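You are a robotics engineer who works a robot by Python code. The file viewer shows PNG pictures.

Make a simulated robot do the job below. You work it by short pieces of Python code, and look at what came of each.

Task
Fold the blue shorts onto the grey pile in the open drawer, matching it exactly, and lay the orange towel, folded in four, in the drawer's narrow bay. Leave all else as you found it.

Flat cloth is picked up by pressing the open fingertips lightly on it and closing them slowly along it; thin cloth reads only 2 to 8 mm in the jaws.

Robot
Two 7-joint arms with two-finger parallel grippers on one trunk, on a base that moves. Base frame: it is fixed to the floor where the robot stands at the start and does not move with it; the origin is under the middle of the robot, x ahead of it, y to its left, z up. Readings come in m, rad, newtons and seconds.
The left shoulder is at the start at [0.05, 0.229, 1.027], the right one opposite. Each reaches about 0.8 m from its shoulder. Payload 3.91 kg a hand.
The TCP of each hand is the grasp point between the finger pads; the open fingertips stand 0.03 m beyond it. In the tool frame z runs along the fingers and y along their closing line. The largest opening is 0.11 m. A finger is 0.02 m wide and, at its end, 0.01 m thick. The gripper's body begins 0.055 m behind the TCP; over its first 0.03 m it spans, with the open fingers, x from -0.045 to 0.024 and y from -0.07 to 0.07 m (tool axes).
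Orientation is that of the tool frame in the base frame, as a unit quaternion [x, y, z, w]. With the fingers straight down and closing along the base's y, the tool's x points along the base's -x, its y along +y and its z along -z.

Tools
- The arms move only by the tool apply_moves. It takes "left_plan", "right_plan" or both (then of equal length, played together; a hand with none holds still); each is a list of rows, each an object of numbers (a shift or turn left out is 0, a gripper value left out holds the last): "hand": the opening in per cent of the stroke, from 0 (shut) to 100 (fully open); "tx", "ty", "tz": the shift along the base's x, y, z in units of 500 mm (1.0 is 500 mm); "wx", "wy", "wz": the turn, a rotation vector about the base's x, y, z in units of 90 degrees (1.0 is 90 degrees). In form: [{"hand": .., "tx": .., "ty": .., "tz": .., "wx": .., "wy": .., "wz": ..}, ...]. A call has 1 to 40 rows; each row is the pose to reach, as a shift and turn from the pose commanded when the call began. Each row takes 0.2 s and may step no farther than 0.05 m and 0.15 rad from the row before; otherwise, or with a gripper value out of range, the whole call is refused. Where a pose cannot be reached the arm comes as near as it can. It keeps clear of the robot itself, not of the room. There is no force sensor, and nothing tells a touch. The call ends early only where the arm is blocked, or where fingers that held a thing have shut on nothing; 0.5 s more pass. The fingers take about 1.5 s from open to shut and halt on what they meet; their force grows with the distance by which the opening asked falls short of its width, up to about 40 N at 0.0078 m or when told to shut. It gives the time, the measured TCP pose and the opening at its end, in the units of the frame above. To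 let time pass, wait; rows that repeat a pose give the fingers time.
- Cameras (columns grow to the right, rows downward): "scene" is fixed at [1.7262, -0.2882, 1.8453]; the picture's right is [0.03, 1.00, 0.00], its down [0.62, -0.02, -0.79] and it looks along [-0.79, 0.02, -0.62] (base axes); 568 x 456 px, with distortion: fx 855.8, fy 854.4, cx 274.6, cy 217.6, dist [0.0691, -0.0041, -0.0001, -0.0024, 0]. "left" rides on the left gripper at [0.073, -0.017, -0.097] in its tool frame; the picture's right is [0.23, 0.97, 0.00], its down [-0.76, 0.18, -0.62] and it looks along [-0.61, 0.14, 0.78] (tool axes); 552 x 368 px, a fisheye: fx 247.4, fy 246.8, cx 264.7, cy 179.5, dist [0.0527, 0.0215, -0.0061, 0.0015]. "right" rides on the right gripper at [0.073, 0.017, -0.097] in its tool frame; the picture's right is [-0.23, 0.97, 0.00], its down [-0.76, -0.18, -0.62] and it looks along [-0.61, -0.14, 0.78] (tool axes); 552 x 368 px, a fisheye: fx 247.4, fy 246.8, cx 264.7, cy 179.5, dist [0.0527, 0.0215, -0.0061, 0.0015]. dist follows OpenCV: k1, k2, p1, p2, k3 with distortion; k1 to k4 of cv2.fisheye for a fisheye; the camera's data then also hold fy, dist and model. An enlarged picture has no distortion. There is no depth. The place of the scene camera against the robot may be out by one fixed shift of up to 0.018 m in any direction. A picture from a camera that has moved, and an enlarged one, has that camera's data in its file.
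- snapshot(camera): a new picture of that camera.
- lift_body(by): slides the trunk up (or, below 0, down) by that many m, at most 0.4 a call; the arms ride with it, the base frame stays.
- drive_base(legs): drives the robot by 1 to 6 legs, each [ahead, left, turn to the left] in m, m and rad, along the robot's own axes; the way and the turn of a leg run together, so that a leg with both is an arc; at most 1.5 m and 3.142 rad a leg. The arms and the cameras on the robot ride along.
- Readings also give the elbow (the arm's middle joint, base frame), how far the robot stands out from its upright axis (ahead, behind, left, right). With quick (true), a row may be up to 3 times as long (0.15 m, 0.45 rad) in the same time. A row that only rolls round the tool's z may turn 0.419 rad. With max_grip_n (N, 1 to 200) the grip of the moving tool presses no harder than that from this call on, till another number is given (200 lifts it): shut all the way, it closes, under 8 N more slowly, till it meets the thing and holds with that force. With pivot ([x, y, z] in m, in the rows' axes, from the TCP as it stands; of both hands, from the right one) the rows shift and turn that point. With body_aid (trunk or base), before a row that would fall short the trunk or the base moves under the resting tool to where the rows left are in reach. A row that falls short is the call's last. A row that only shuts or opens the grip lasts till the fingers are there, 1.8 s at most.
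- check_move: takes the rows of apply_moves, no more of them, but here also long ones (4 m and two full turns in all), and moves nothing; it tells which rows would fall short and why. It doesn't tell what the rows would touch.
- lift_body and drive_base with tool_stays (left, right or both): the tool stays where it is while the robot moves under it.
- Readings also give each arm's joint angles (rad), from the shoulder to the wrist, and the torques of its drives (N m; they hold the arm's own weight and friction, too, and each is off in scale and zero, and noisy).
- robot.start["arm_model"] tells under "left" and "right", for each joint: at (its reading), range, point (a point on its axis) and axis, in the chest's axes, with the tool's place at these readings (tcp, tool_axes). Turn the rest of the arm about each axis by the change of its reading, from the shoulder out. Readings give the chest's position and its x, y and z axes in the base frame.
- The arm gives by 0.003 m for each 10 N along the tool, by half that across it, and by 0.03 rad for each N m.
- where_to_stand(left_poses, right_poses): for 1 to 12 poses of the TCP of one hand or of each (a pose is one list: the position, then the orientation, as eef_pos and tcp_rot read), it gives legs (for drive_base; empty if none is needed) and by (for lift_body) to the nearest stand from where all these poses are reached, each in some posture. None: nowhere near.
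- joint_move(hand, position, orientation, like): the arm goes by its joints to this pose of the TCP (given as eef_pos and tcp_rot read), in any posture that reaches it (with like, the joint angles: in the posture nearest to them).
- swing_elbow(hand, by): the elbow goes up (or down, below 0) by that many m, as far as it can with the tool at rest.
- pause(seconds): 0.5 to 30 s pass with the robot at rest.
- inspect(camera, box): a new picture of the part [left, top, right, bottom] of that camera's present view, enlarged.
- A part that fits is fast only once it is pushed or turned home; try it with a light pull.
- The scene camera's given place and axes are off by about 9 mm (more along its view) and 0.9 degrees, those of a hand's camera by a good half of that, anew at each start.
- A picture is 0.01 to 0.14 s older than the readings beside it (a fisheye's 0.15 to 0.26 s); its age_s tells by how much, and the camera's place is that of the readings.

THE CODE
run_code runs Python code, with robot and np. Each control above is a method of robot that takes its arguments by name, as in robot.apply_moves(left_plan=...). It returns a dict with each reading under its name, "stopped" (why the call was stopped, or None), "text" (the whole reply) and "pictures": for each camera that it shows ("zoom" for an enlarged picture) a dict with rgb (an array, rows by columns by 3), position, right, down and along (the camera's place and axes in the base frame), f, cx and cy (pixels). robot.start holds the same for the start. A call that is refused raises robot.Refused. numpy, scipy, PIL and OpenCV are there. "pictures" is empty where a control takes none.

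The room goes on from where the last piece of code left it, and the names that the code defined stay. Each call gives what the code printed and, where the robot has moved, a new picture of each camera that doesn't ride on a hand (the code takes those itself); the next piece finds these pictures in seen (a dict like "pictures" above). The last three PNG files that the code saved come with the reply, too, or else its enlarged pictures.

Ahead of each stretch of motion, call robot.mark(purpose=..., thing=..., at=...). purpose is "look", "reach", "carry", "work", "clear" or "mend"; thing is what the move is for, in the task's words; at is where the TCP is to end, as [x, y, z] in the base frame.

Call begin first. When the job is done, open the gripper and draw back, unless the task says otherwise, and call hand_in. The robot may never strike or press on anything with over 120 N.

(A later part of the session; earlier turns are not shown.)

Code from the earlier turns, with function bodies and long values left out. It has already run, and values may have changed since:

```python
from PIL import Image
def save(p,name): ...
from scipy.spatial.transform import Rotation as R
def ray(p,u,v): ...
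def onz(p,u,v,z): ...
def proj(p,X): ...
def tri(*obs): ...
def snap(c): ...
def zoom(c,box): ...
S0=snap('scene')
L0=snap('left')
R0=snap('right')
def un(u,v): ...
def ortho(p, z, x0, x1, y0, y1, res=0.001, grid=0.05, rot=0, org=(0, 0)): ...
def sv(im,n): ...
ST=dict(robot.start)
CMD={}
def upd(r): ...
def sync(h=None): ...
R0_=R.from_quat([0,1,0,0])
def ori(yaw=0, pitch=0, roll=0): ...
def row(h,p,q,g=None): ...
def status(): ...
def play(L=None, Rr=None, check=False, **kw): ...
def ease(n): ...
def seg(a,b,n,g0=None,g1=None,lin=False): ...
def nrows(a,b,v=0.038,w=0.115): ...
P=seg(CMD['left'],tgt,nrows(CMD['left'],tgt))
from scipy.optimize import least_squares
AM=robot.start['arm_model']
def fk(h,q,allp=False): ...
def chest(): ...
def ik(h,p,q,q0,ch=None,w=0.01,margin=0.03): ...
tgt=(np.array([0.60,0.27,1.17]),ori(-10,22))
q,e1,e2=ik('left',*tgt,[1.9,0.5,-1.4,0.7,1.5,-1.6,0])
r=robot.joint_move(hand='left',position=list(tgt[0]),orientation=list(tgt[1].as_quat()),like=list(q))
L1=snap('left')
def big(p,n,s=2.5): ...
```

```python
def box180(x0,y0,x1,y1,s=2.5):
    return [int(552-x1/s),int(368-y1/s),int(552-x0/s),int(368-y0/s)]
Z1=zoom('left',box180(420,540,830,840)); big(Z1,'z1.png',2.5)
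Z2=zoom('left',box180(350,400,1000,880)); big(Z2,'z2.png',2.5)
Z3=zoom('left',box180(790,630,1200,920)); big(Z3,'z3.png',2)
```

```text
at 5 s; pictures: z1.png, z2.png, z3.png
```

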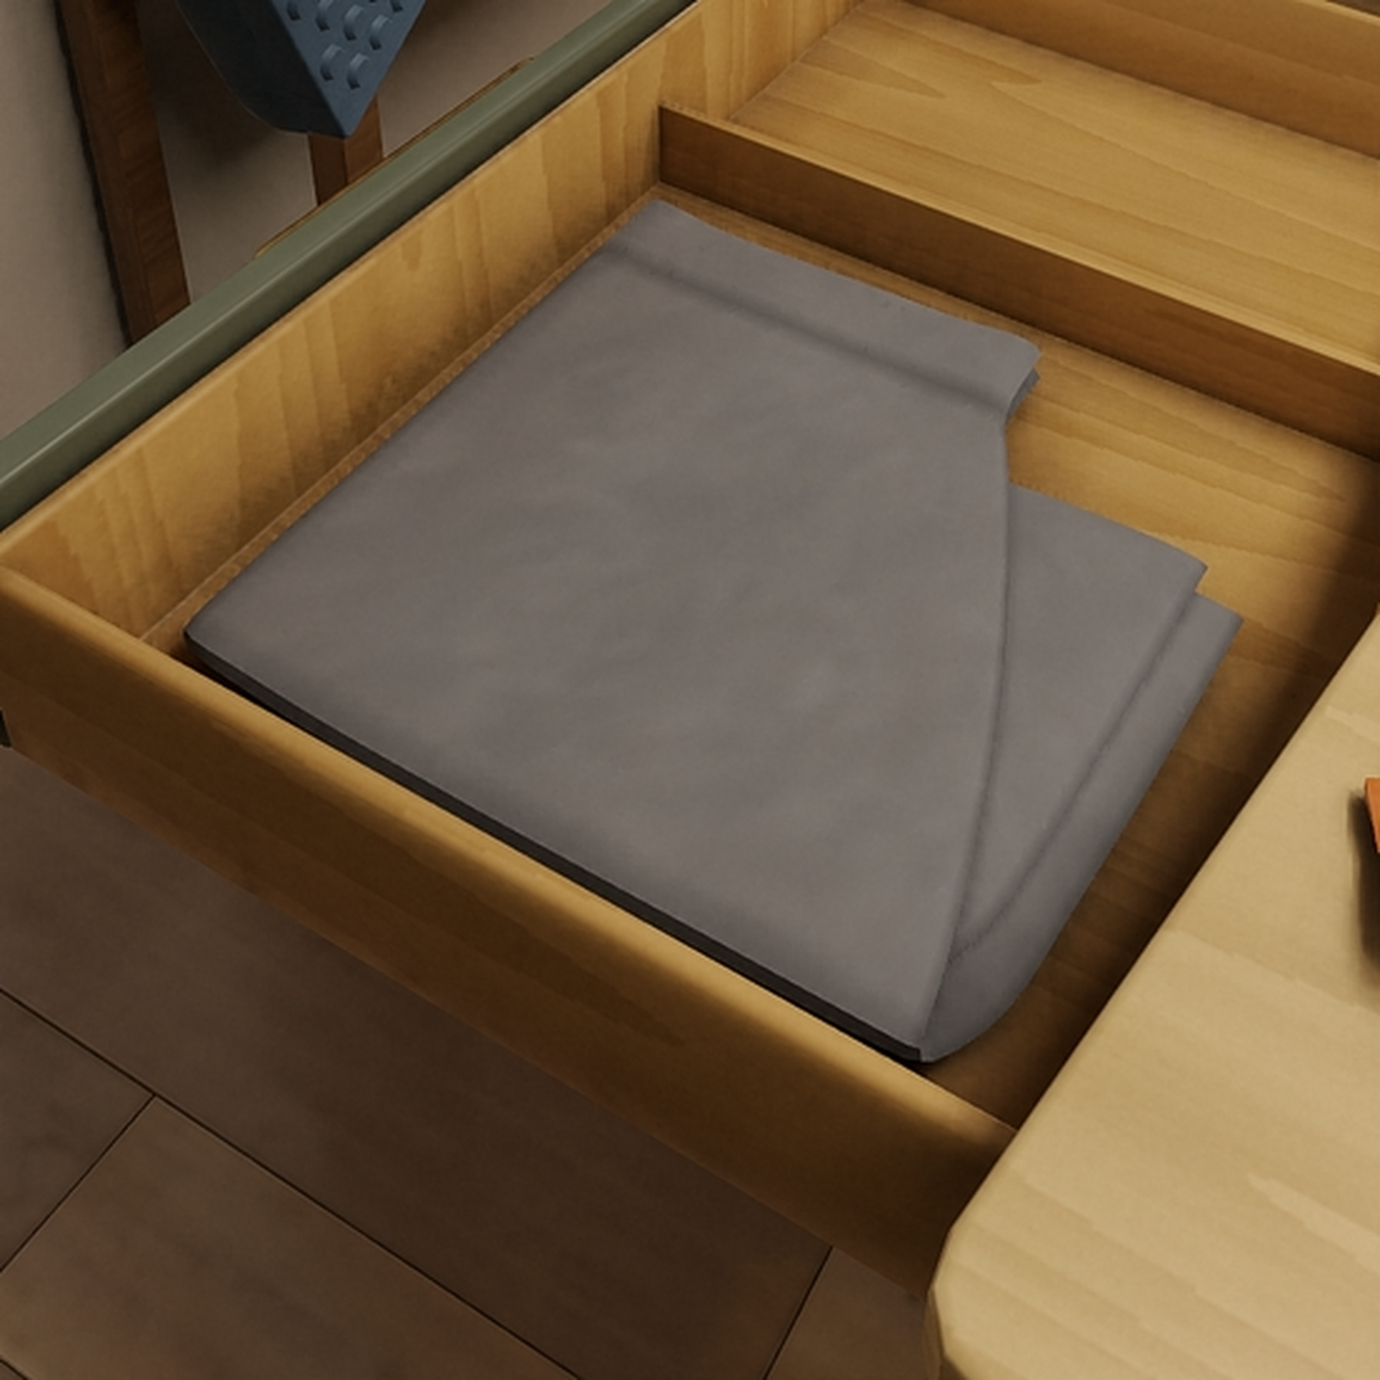

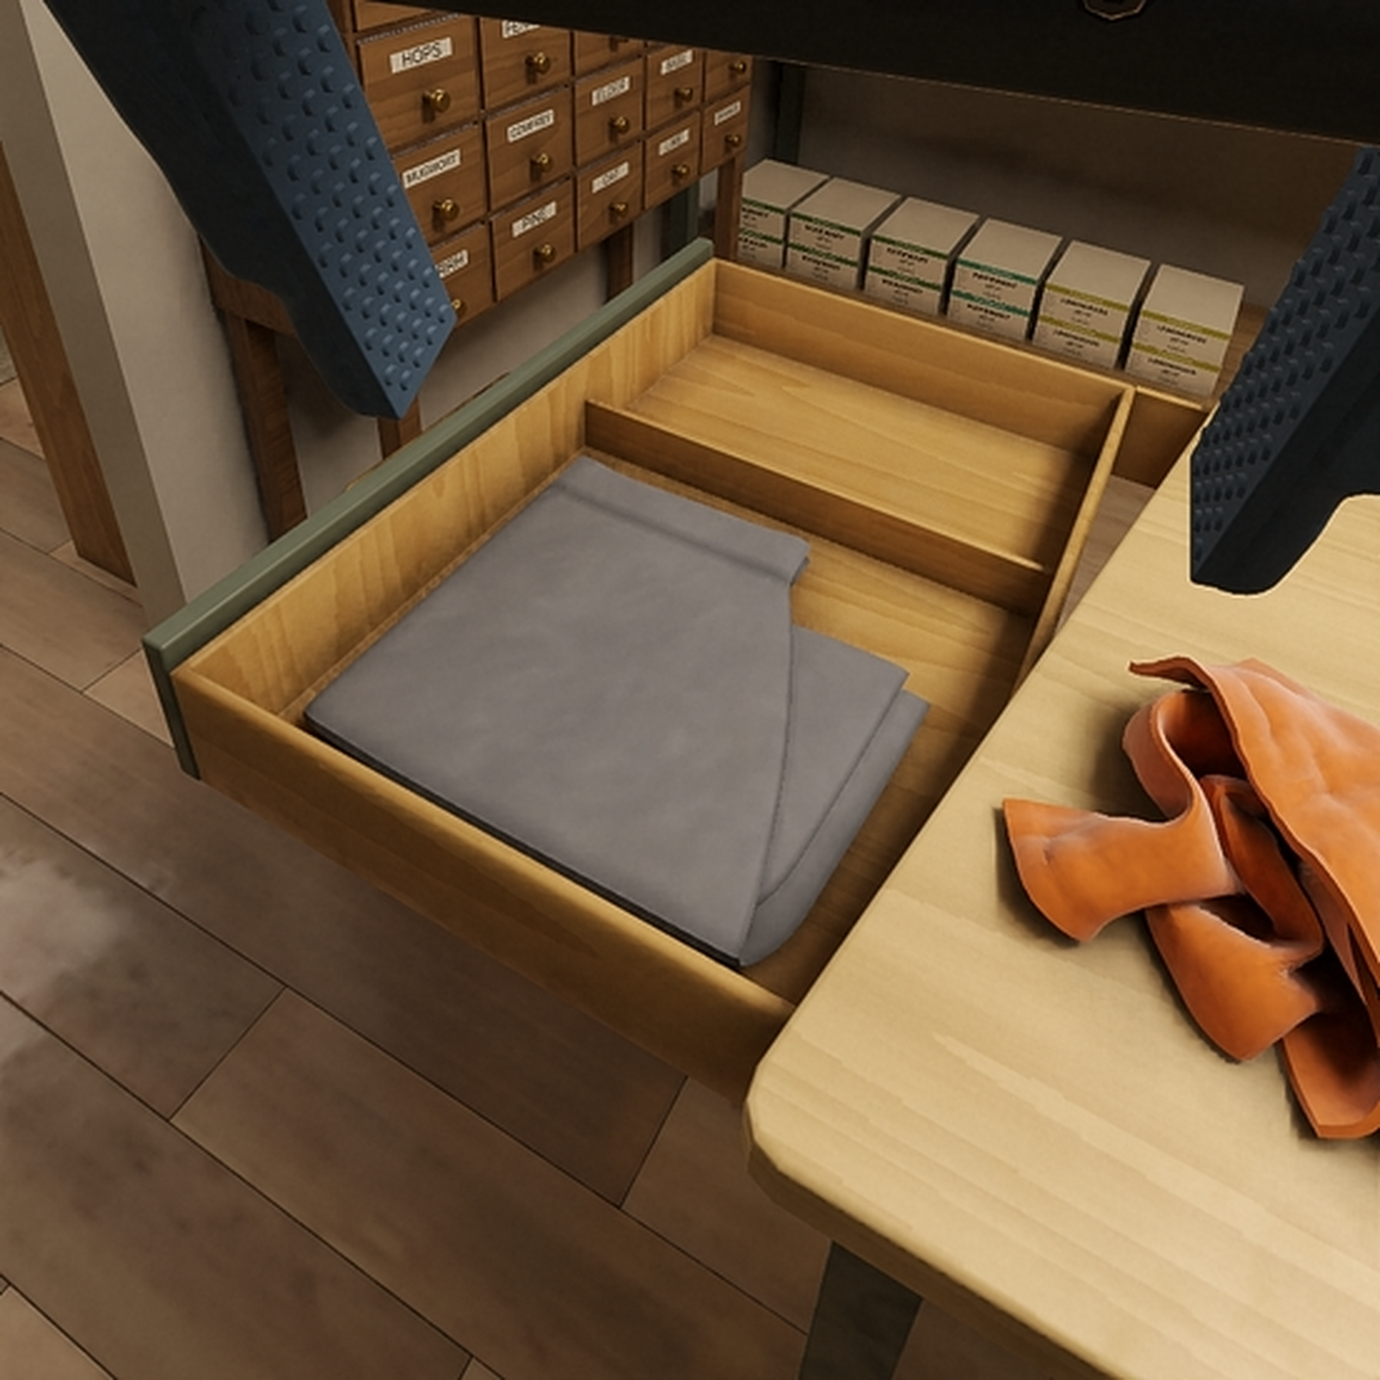

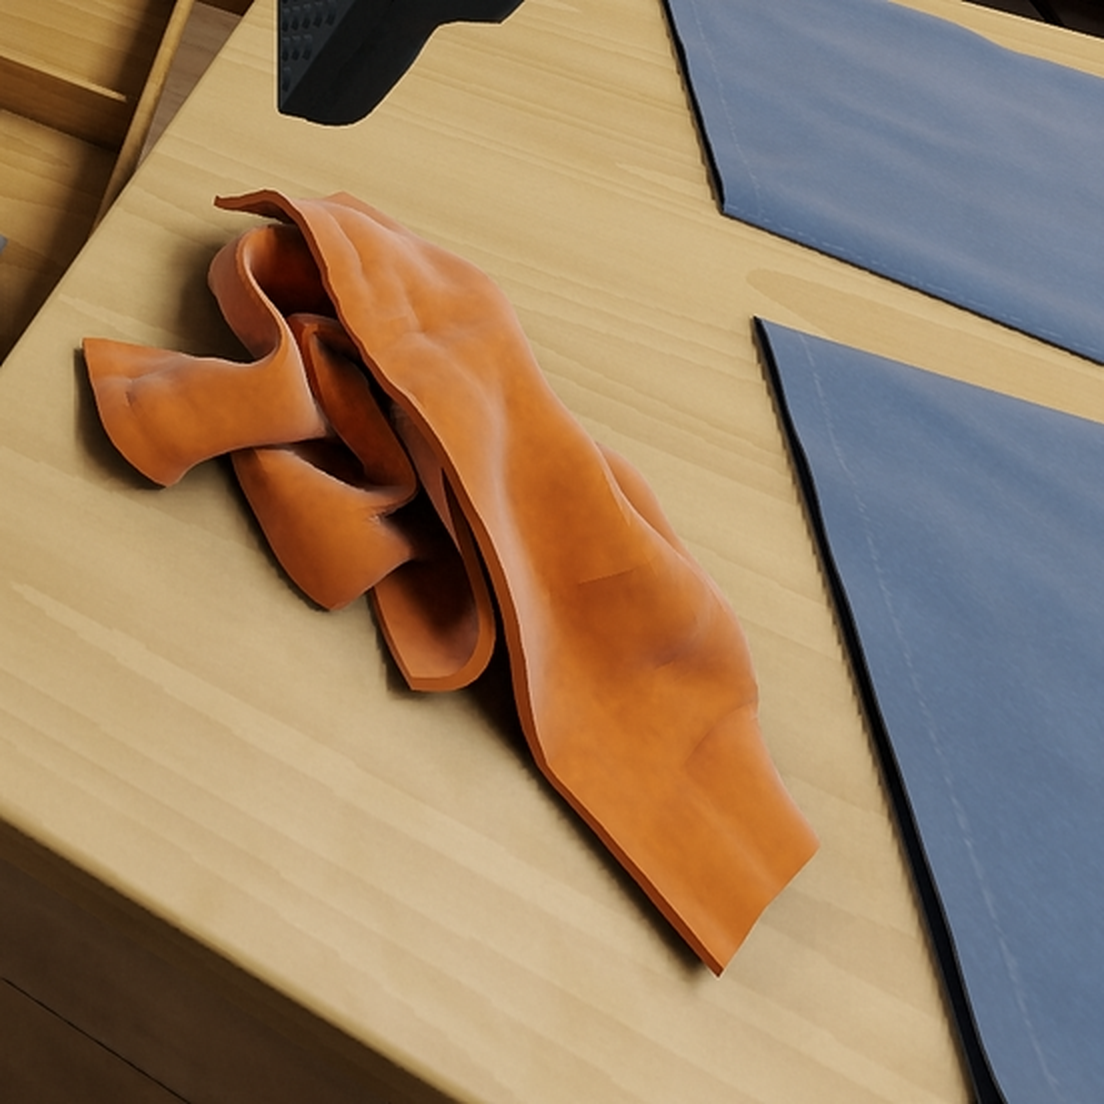

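```python
ZR=zoom('right',[470,200,552,280]); big(ZR,'z1.png',2.5); print(ZR['rgb'].shape)
ZS=zoom('scene',[490,380,568,456])
TH=np.radians(-22.7)
sv(ortho(L1,0.84,0.4,1.35,-0.4,0.95,rot=TH),'o1.png')
Z4=zoom('left',box180(1050,480,1380,780)); big(Z4,'z2.png',2)
```

```text
(552, 552, 3)
at 5 s; pictures: z1.png, o1.png, z2.png
```

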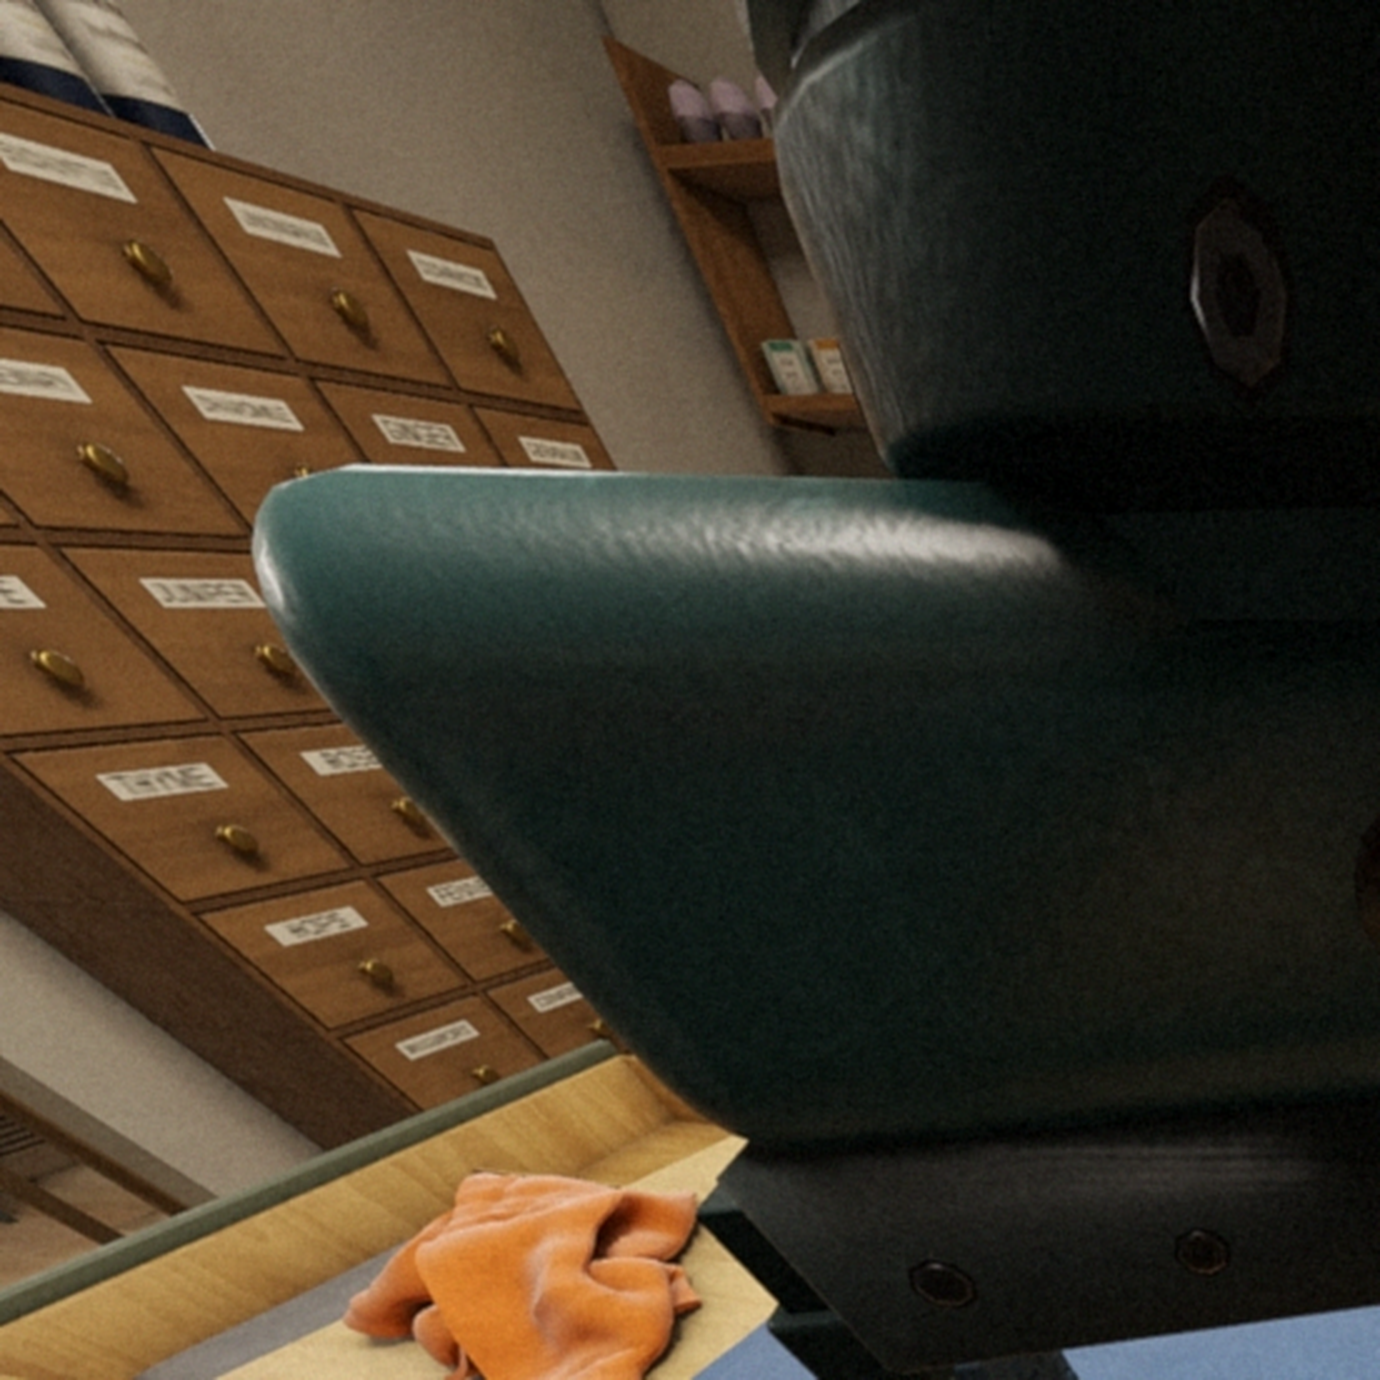

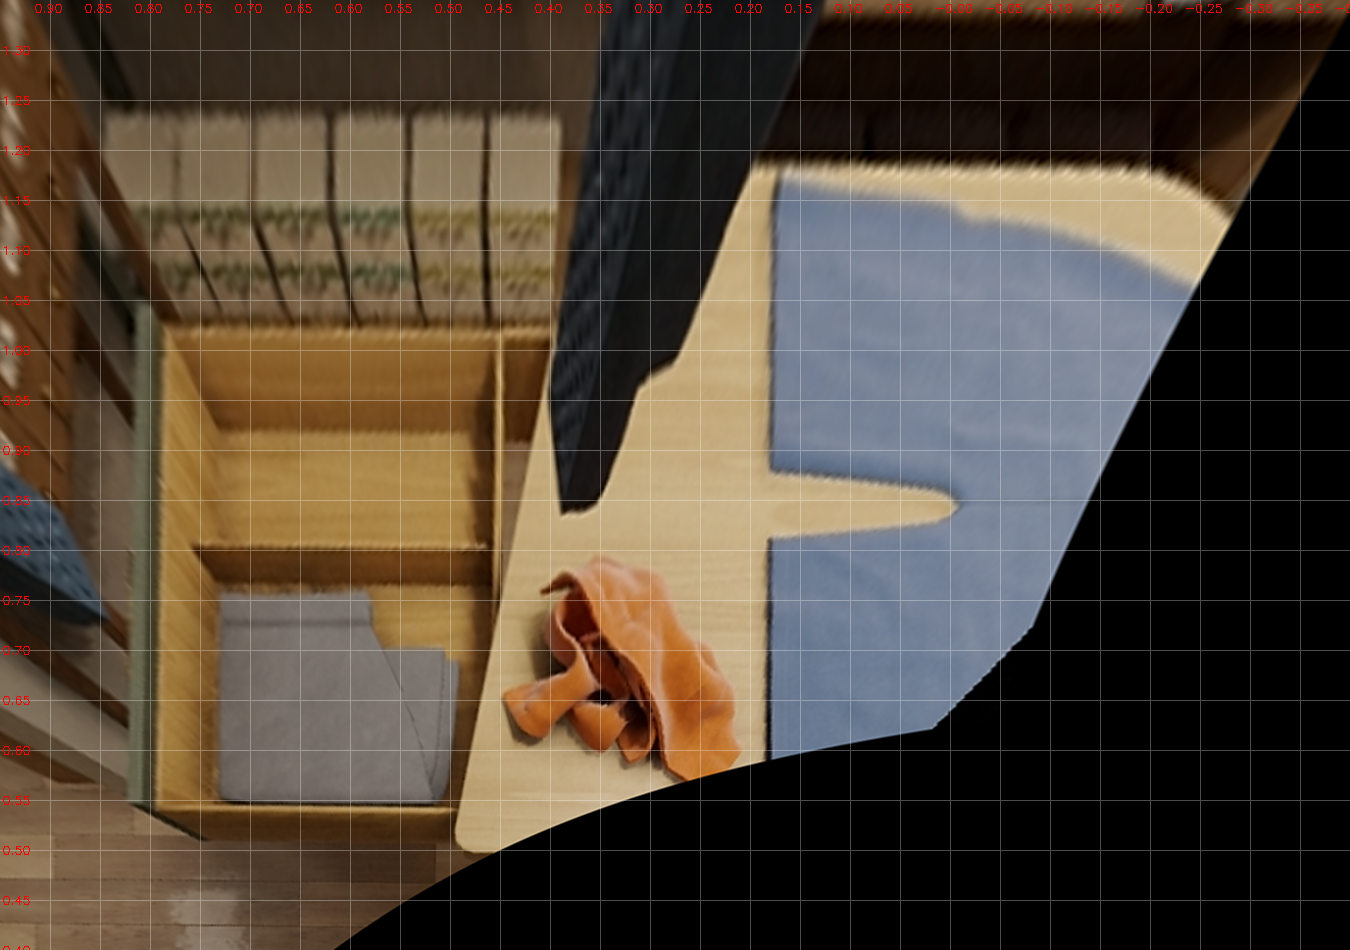

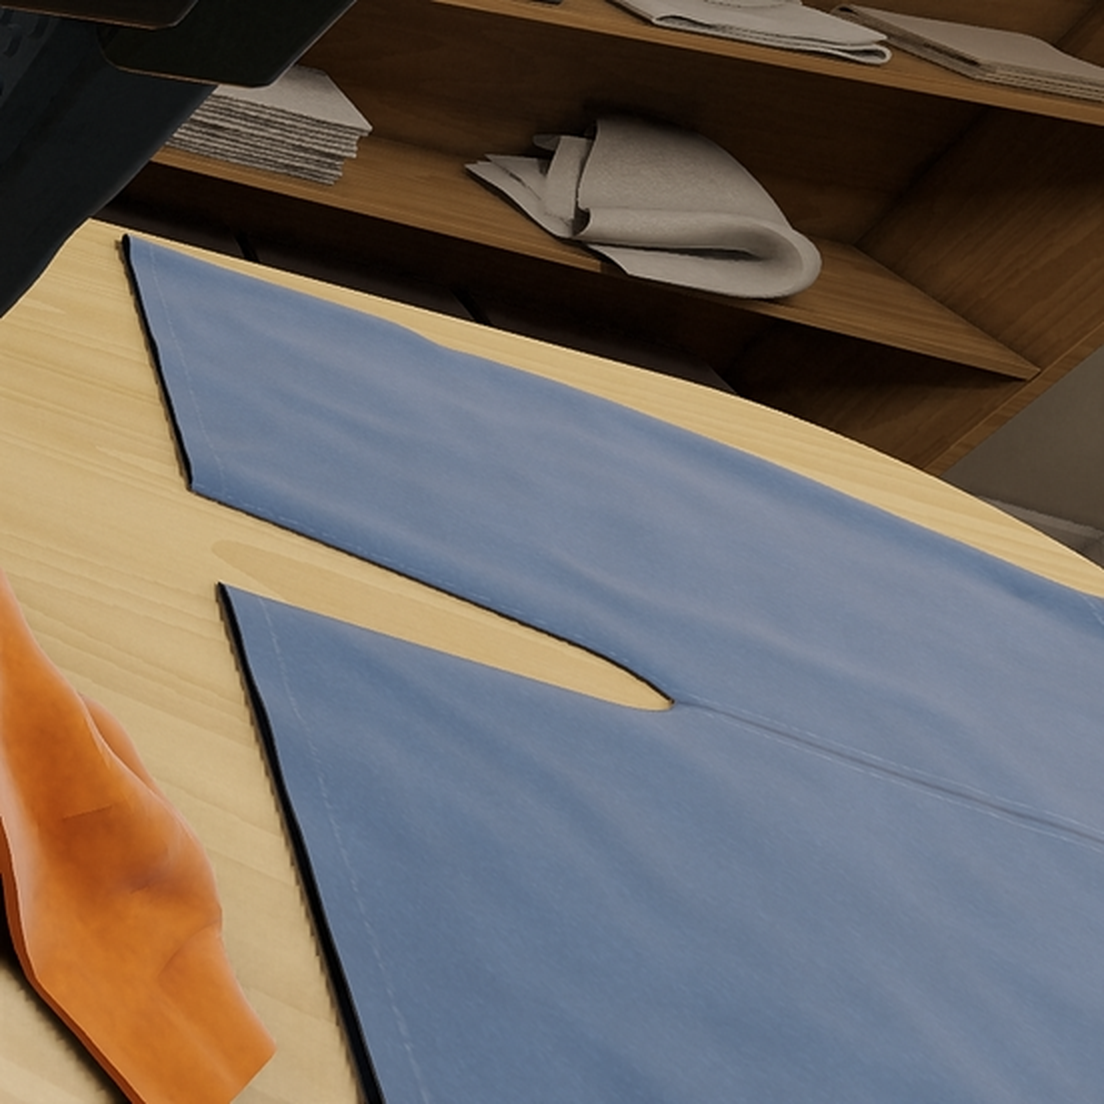

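```python
def ub(p,u,v,s=2.5):
    H,W=p['rgb'].shape[:2]; return (p,W-1-((u+0.5)/s-0.5),H-1-((v+0.5)/s-0.5))
RT=R.from_euler('z',TH)
def toT(X): return RT.inv().apply(X).round(4)
def W(u,v,z): return RT.apply([u,v,z])
for a,b in [((716,259),(625,1057)),((713,333),(668,1120))]:
    X,e=tri(ub(Z2,*a),ub(ZR,*b)); print(toT(X),e)
# table height from L1/L0/R0 : towel corner near, shorts inner hem corners with scene
print(toT(tri(ub(Z3,719,975,2),ub(L0,646,437),ub(R0,92,463))[0]),tri(ub(Z3,719,975,2),ub(L0,646,437),ub(R0,92,463))[1])
for z in [0.68,0.70,0.72]:
    print(z,[list(toT(onz(*ub(Z1,*a),z))[:2]) for a in [(655,200),(1040,350),(1207,568),(1242,621),(922,1050),(187,635)]])
```

```text
[1.1271 0.8399 0.7743] [0.0038, 0.0038]
[1.1069 0.8284 0.7072] [0.0039, 0.0039]
[0.5519 0.2467 0.8436] [0.0022, 0.0046, 0.0047]
0.68 [[np.float64(0.9238), np.float64(0.8486)], [np.float64(0.9231), np.float64(0.6409)], [np.float64(0.8432), np.float64(0.5324)], [np.float64(0.8257), np.float64(0.5119)], [np.float64(0.6281), np.float64(0.5478)], [np.float64(0.6339), np.float64(0.8472)]]
0.7 [[np.float64(0.9031), np.float64(0.8339)], [np.float64(0.9024), np.float64(0.6337)], [np.float64(0.8255), np.float64(0.5291)], [np.float64(0.8085), np.float64(0.5094)], [np.float64(0.6181), np.float64(0.544)], [np.float64(0.6237), np.float64(0.8325)]]
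0.72 [[np.float64(0.8824), np.float64(0.8192)], [np.float64(0.8817), np.float64(0.6265)], [np.float64(0.8077), np.float64(0.5259)], [np.float64(0.7914), np.float64(0.5068)], [np.float64(0.6081), np.float64(0.5402)], [np.float64(0.6135), np.float64(0.8179)]]
at 5 s; pictures: none, as the robot has not moved
```

```python
def oT(spin=0,pitch=0,roll=0):
    return RT*R.from_euler('x',roll,degrees=True)*R.from_euler('y',-pitch,degrees=True)*R.from_euler('z',spin,degrees=True)*R0_
def chT(u,v,z,hd=0): return (W(u,v,z),RT*R.from_euler('z',hd,degrees=True))
def sim(h,q0,items,w=0.004):
    q=q0
    for ch,p,o in items:
        for _ in range(2): q,e1,e2=ik(h,W(*p),o,q,ch,w=w)
        el=ch[0]+ch[1].apply(fk(h,q,True)[2][3])
        print(h,p,q,e1,e2,'elb',toT(el).round(2))
    return q
for zc in [1.12,1.2]:
    print(zc)
    a=chT(0.08,-0.05,zc); b=chT(0.27,-0.05,zc)
    sim('left',[1.0,0.8,-0.9,1.3,1.0,-1.3,0],[(a,(0.56,0.15,0.87),oT(-90)),(a,(0.49,0.15,1.0),oT(-90,15)),(a,(0.42,0.15,1.1),oT(-90,20)),(b,(0.61,0.15,1.1),oT(-90,20)),(b,(0.78,0.15,1.02),oT(-90,0)),(b,(0.90,0.15,0.89),oT(-90,0))])
    sim('right',[1.0,0.8,0.9,1.3,-1.0,-1.3,0],[(a,(0.66,-0.27,0.87),oT(90)),(a,(0.59,-0.27,1.0),oT(90,15)),(a,(0.46,-0.27,1.0),oT(90,20)),(b,(0.65,-0.27,1.0),oT(90,20)),(b,(0.78,-0.27,0.89),oT(90,0))])
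for z in [0.05,0.15,0.25]: print(toT(onz(S0,150,168,z)),toT(onz(S0,540,262,z)))
print('floor: legs',toT(onz(*ub(L0,610,708),0)),toT(onz(*ub(R0,360,735),0)),toT(onz(*ub(R0,760,842),0)))
print('wall',toT(onz(*ub(L1,368,615),0)),toT(onz(*ub(L1,395,640),0)),toT(onz(*ub(L0,128,620),0)),toT(onz(*ub(L0,95,738),0)))
```

```text
1.12
left (0.56, 0.15, 0.87) [ 1.103  0.704 -1.118  1.689  1.234 -1.74  -0.695] 0.0 0.0 elb [0.36 0.37 1.02]
left (0.49, 0.15, 1.0) [ 1.242  0.865 -0.956  2.177  1.336 -1.892 -0.413] 0.0 0.0 elb [0.34 0.4  1.06]
left (0.42, 0.15, 1.1) [ 1.614  0.92  -0.936  2.334  1.708 -1.977 -0.188] 0.0 0.0 elb [0.33 0.42 1.14]
left (0.61, 0.15, 1.1) [ 1.614  0.92  -0.936  2.334  1.708 -1.977 -0.188] 0.0 0.0 elb [0.52 0.42 1.14]
left (0.78, 0.15, 1.02) [ 1.504  0.644 -1.183  1.521  1.496 -1.914 -0.717] 0.0 0.0 elb [0.58 0.35 1.11]
left (0.9, 0.15, 0.89) [ 1.413  0.31  -1.324  0.753  1.324 -1.595 -1.15 ] 0.0 0.0 elb [0.62 0.26 1.08]
right (0.66, -0.27, 0.87) [ 1.985 -0.371  2.536  1.699 -1.28  -0.778  2.972] 0.0562 0.562 elb [ 0.4  -0.18  1.22]
right (0.59, -0.27, 1.0) [ 2.4   -0.371  2.536  2.021 -1.436 -0.921  2.972] 0.0592 0.416 elb [ 0.34 -0.18  1.32]
right (0.46, -0.27, 1.0) [ 2.659 -0.371  2.536  2.4   -1.59  -0.927  2.972] 0.0543 0.264 elb [ 0.28 -0.18  1.37]
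right (0.65, -0.27, 1.0) [ 2.659 -0.371  2.536  2.4   -1.59  -0.927  2.972] 0.0543 0.264 elb [ 0.47 -0.18  1.37]
right (0.78, -0.27, 0.89) [ 2.106 -0.371  2.536  1.907 -1.393 -0.884  2.972] 0.0594 0.481 elb [ 0.58 -0.18  1.26]
1.2
left (0.56, 0.15, 0.87) [ 0.989  0.682 -1.19   1.603  1.13  -1.574 -0.737] 0.0 0.0 elb [0.34 0.36 1.07]
left (0.49, 0.15, 1.0) [ 1.069  0.908 -1.057  2.2    1.138 -1.725 -0.433] 0.0 0.0 elb [0.31 0.41 1.11]
left (0.42, 0.15, 1.1) [ 1.278  0.951 -0.892  2.466  1.441 -1.927 -0.203] 0.0 0.0 elb [0.32 0.42 1.16]
left (0.61, 0.15, 1.1) [ 1.278  0.951 -0.892  2.466  1.441 -1.927 -0.203] 0.0 0.0 elb [0.51 0.42 1.16]
left (0.78, 0.15, 1.02) [ 1.27   0.643 -1.097  1.565  1.319 -1.85  -0.742] 0.0 0.0 elb [0.57 0.35 1.13]
left (0.9, 0.15, 0.89) [ 1.263  0.24  -1.222  0.623  1.178 -1.482 -1.223] 0.0 0.0 elb [0.61 0.23 1.11]
right (0.66, -0.27, 0.87) [ 1.789 -0.371  2.536  1.573 -1.164 -0.692  2.972] 0.0477 0.511 elb [ 0.42 -0.18  1.25]
right (0.59, -0.27, 1.0) [ 2.19  -0.371  2.536  1.943 -1.33  -0.901  2.972] 0.0534 0.341 elb [ 0.38 -0.18  1.36]
right (0.46, -0.27, 1.0) [ 2.372 -0.371  2.536  2.33  -1.405 -0.962  2.907] 0.0537 0.246 elb [ 0.35 -0.18  1.4 ]
right (0.65, -0.27, 1.0) [ 2.372 -0.371  2.536  2.33  -1.405 -0.962  2.907] 0.0537 0.246 elb [ 0.54 -0.18  1.4 ]
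right (0.78, -0.27, 0.89) [ 1.893 -0.371  2.536  1.784 -1.271 -0.829  2.972] 0.0518 0.426 elb [ 0.6  -0.18  1.28]
[-0.54   -0.9587  0.05  ] [-0.5215  0.4412  0.05  ]
[-0.415 -0.883  0.15 ] [-0.3976  0.4389  0.15  ]
[-0.29   -0.8073  0.25  ] [-0.2736  0.4366  0.25  ]
floor: legs [0.5243 0.4287 0.    ] [0.5216 0.4104 0.    ] [ 0.5044 -0.3714  0.    ]
wall [1.0293 1.7262 0.    ] [1.0088 1.5847 0.    ] [-0.1483  1.5261  0.    ] [-0.3661  1.3059  0.    ]
at 5 s; pictures: none, as the robot has not moved
```

```python
for zc in [1.18]:
    a=chT(0.08,-0.05,zc); b=chT(0.27,-0.05,zc)
    sim('right',[1.0,0.8,-0.9,1.3,1.0,-1.3,0],[(a,(0.66,-0.27,0.87),oT(90)),(a,(0.59,-0.27,1.0),oT(90,15)),(a,(0.46,-0.27,1.0),oT(90,20)),(b,(0.65,-0.27,1.0),oT(90,20)),(b,(0.78,-0.27,0.89),oT(90,0))])
sv(ortho(S0,0.84,0.4,1.25,-0.5,0.55,rot=TH),'o1.png')
sv(ortho(R0,0.84,0.4,1.25,-0.5,0.55,rot=TH),'o2.png')
```

```text
right (0.66, -0.27, 0.87) [ 1.133  0.473 -1.136  1.082  1.126 -1.576 -1.048] 0.0 0.0 elb [ 0.39 -0.4   1.07]
right (0.59, -0.27, 1.0) [ 1.157  0.773 -1.01   1.798  1.126 -1.716 -0.714] 0.0 0.0 elb [ 0.35 -0.48  1.1 ]
right (0.46, -0.27, 1.0) [ 1.023  1.037 -0.971  2.376  1.13  -1.717 -0.399] 0.0 0.0 elb [ 0.28 -0.54  1.1 ]
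right (0.65, -0.27, 1.0) [ 1.023  1.037 -0.971  2.376  1.13  -1.717 -0.399] 0.0 0.0 elb [ 0.47 -0.54  1.1 ]
right (0.78, -0.27, 0.89) [ 1.048  0.666 -1.104  1.514  1.159 -1.662 -0.838] 0.0 0.0 elb [ 0.55 -0.46  1.06]
at 5 s; pictures: o1.png, o2.png
```

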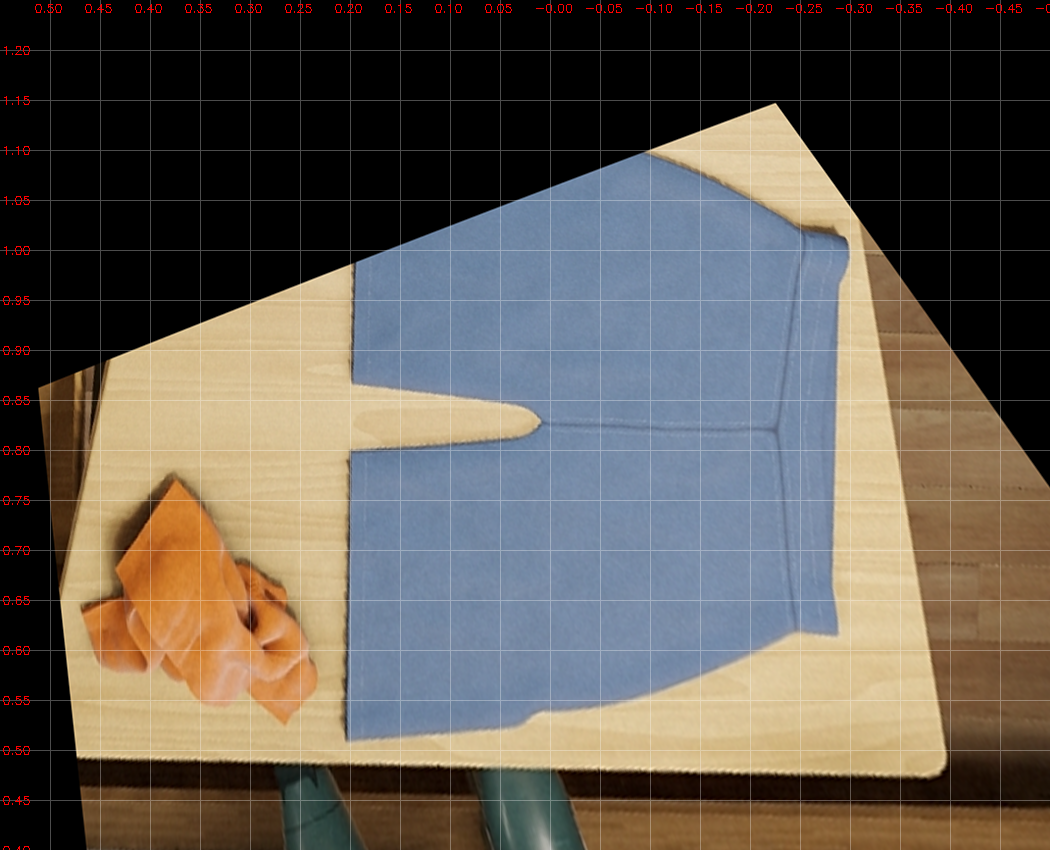

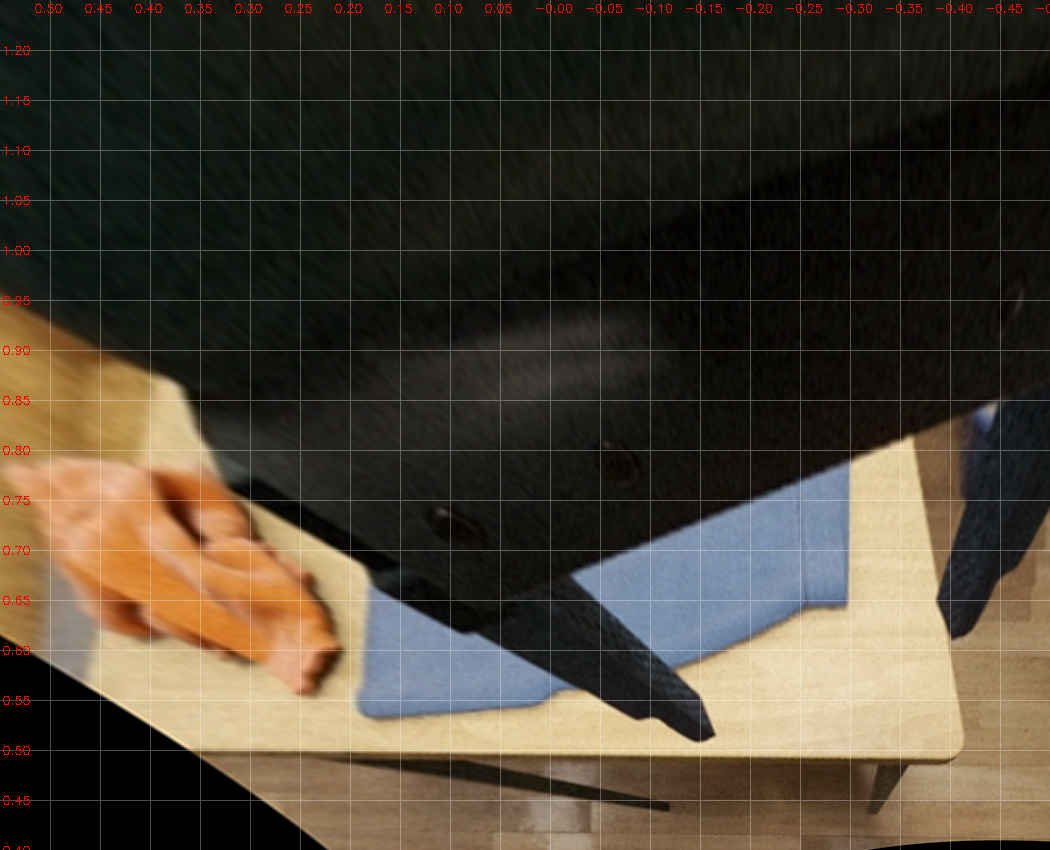

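```python
def leg_to(u,v,hd=0,cur=None):
    x,y,h=cur if cur is not None else ST['robot x, y, heading']
    t=W(u,v,0); th=TH+np.radians(hd)-h
    d=R.from_euler('z',-h).apply([t[0]-x,t[1]-y,0])[:2]
    if abs(th)>1e-4:
        V=np.array([[np.sin(th),-(1-np.cos(th))],[1-np.cos(th),np.sin(th)]])/th
        d=np.linalg.solve(V,d)
    return [float(d[0]),float(d[1]),float(th)]
def baseT():
    x,y,h=ST['robot x, y, heading']; return toT([x,y,0])[:2],round(np.degrees(h-TH),2)
def do(r):
    upd(r); sync()
    if r['stopped']: print('STOPPED',r['stopped'])
    return r
robot.mark(purpose='reach',thing='blue shorts',at=list(W(0.56,0.15,0.95)))
do(robot.lift_body(by=0.155))
lg=leg_to(0.08,-0.05); print(lg)
do(robot.drive_base(legs=[lg])); status(); print(baseT())
L2=snap('left'); R2=snap('right'); big(L2,'l.png'); big(R2,'r.png')
```

```text
[0.07040861408657205, -0.06584232866318794, -0.3961897402027128]
left [ 0.7137 -0.0591  1.3251] cmd [ 0.7137 -0.0591  1.3251] rot err 0.000 gap 0.11 q [2.157, 0.48, -1.567, 0.785, 1.698, -1.749, 0.161] elbow [0.4581, 0.139, 1.3391]
right [ 0.1857 -0.6285  1.1944] cmd [ 0.1857 -0.6285  1.1944] rot err 0.000 gap 0.11 q [0.192, 2.084, 0.04, 1.77, 2.119, -1.703, 0.194] elbow [-0.099, -0.553, 1.336]
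base [0.0592, -0.0769, -0.394] chest [0.056, -0.0766, 1.1821] out [0.63, 0.3, 0.41, 0.56] t 9.4
(array([ 0.0843, -0.0481]), np.float64(0.13))
at 9 s; pictures: scene, l.png, r.png
```

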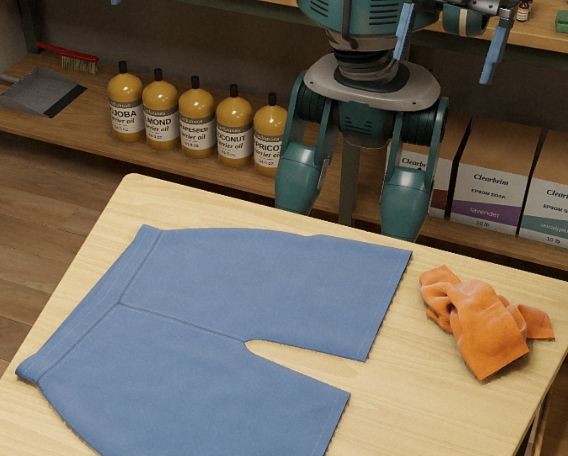

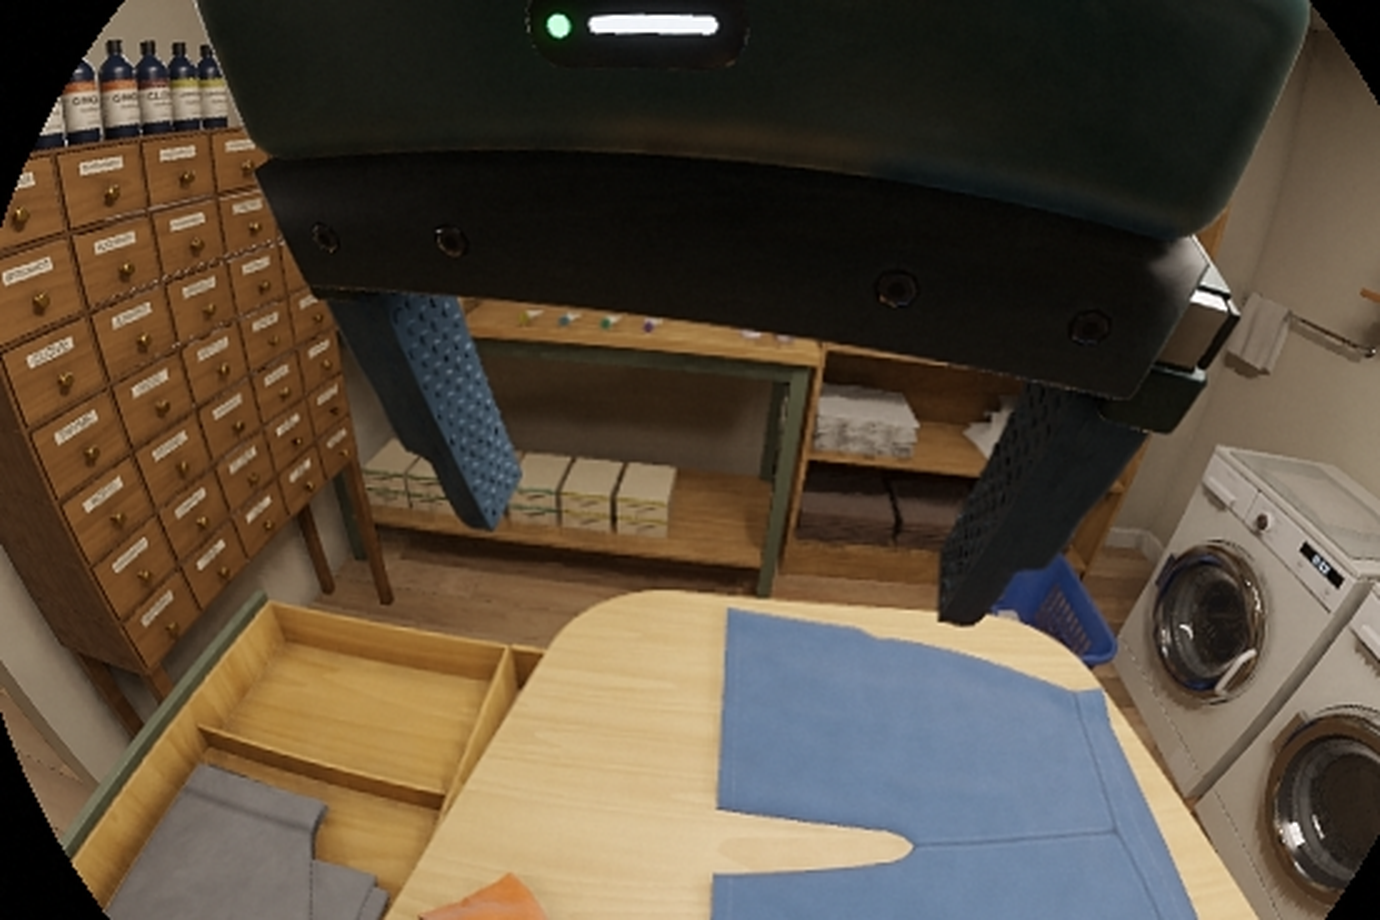

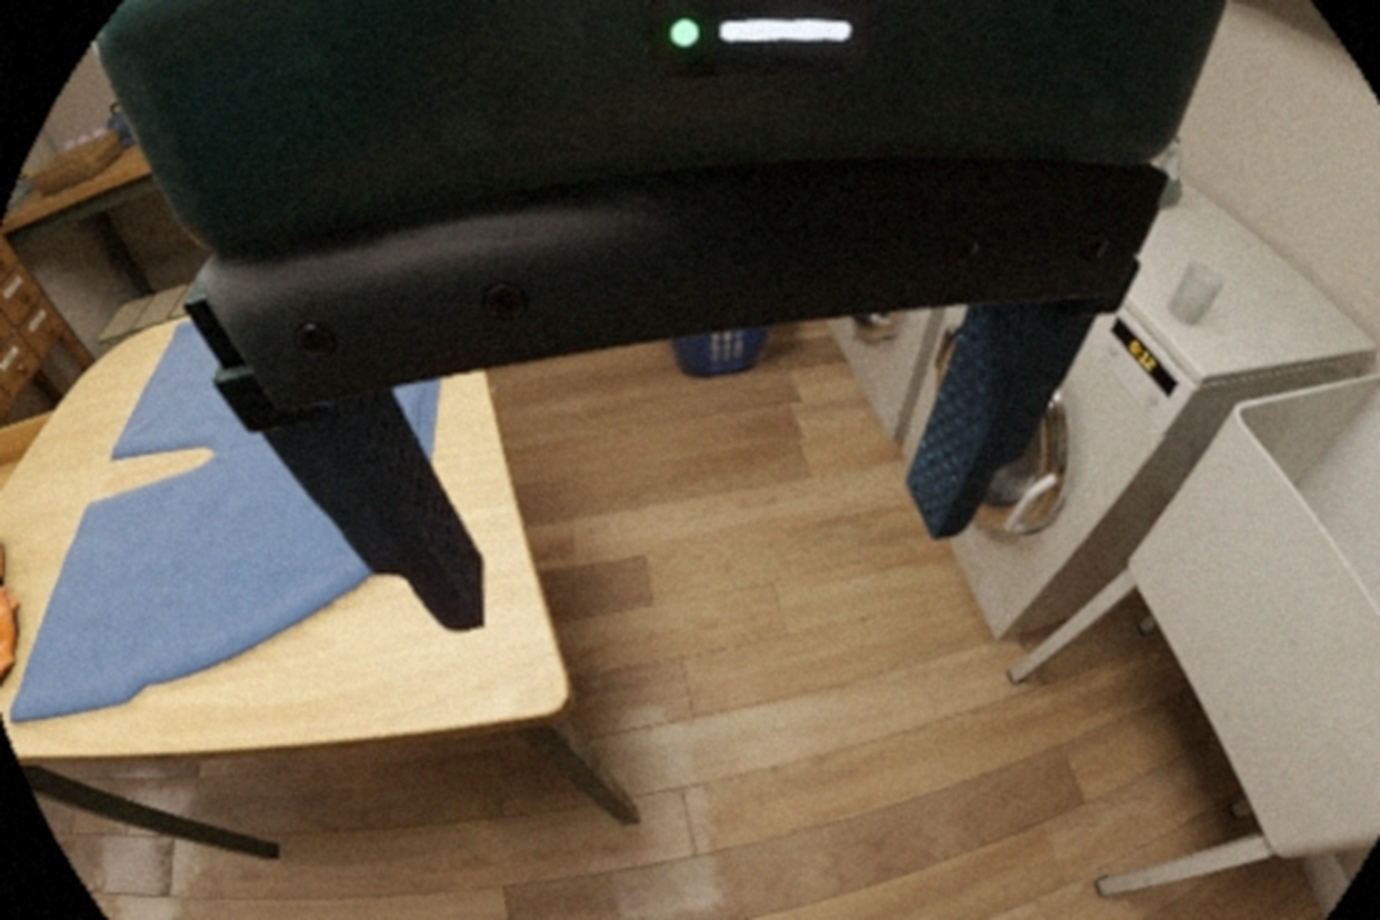

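```python
A1=zoom('left',box180(130,570,560,920)); big(A1,'z1.png',2.5)
A2=zoom('left',box180(690,580,1200,920)); big(A2,'z2.png',2.5)
A3=zoom('right',box180(0,400,400,780)); big(A3,'z3.png',2.5)
```

```text
at 9 s; pictures: z1.png, z2.png, z3.png
```

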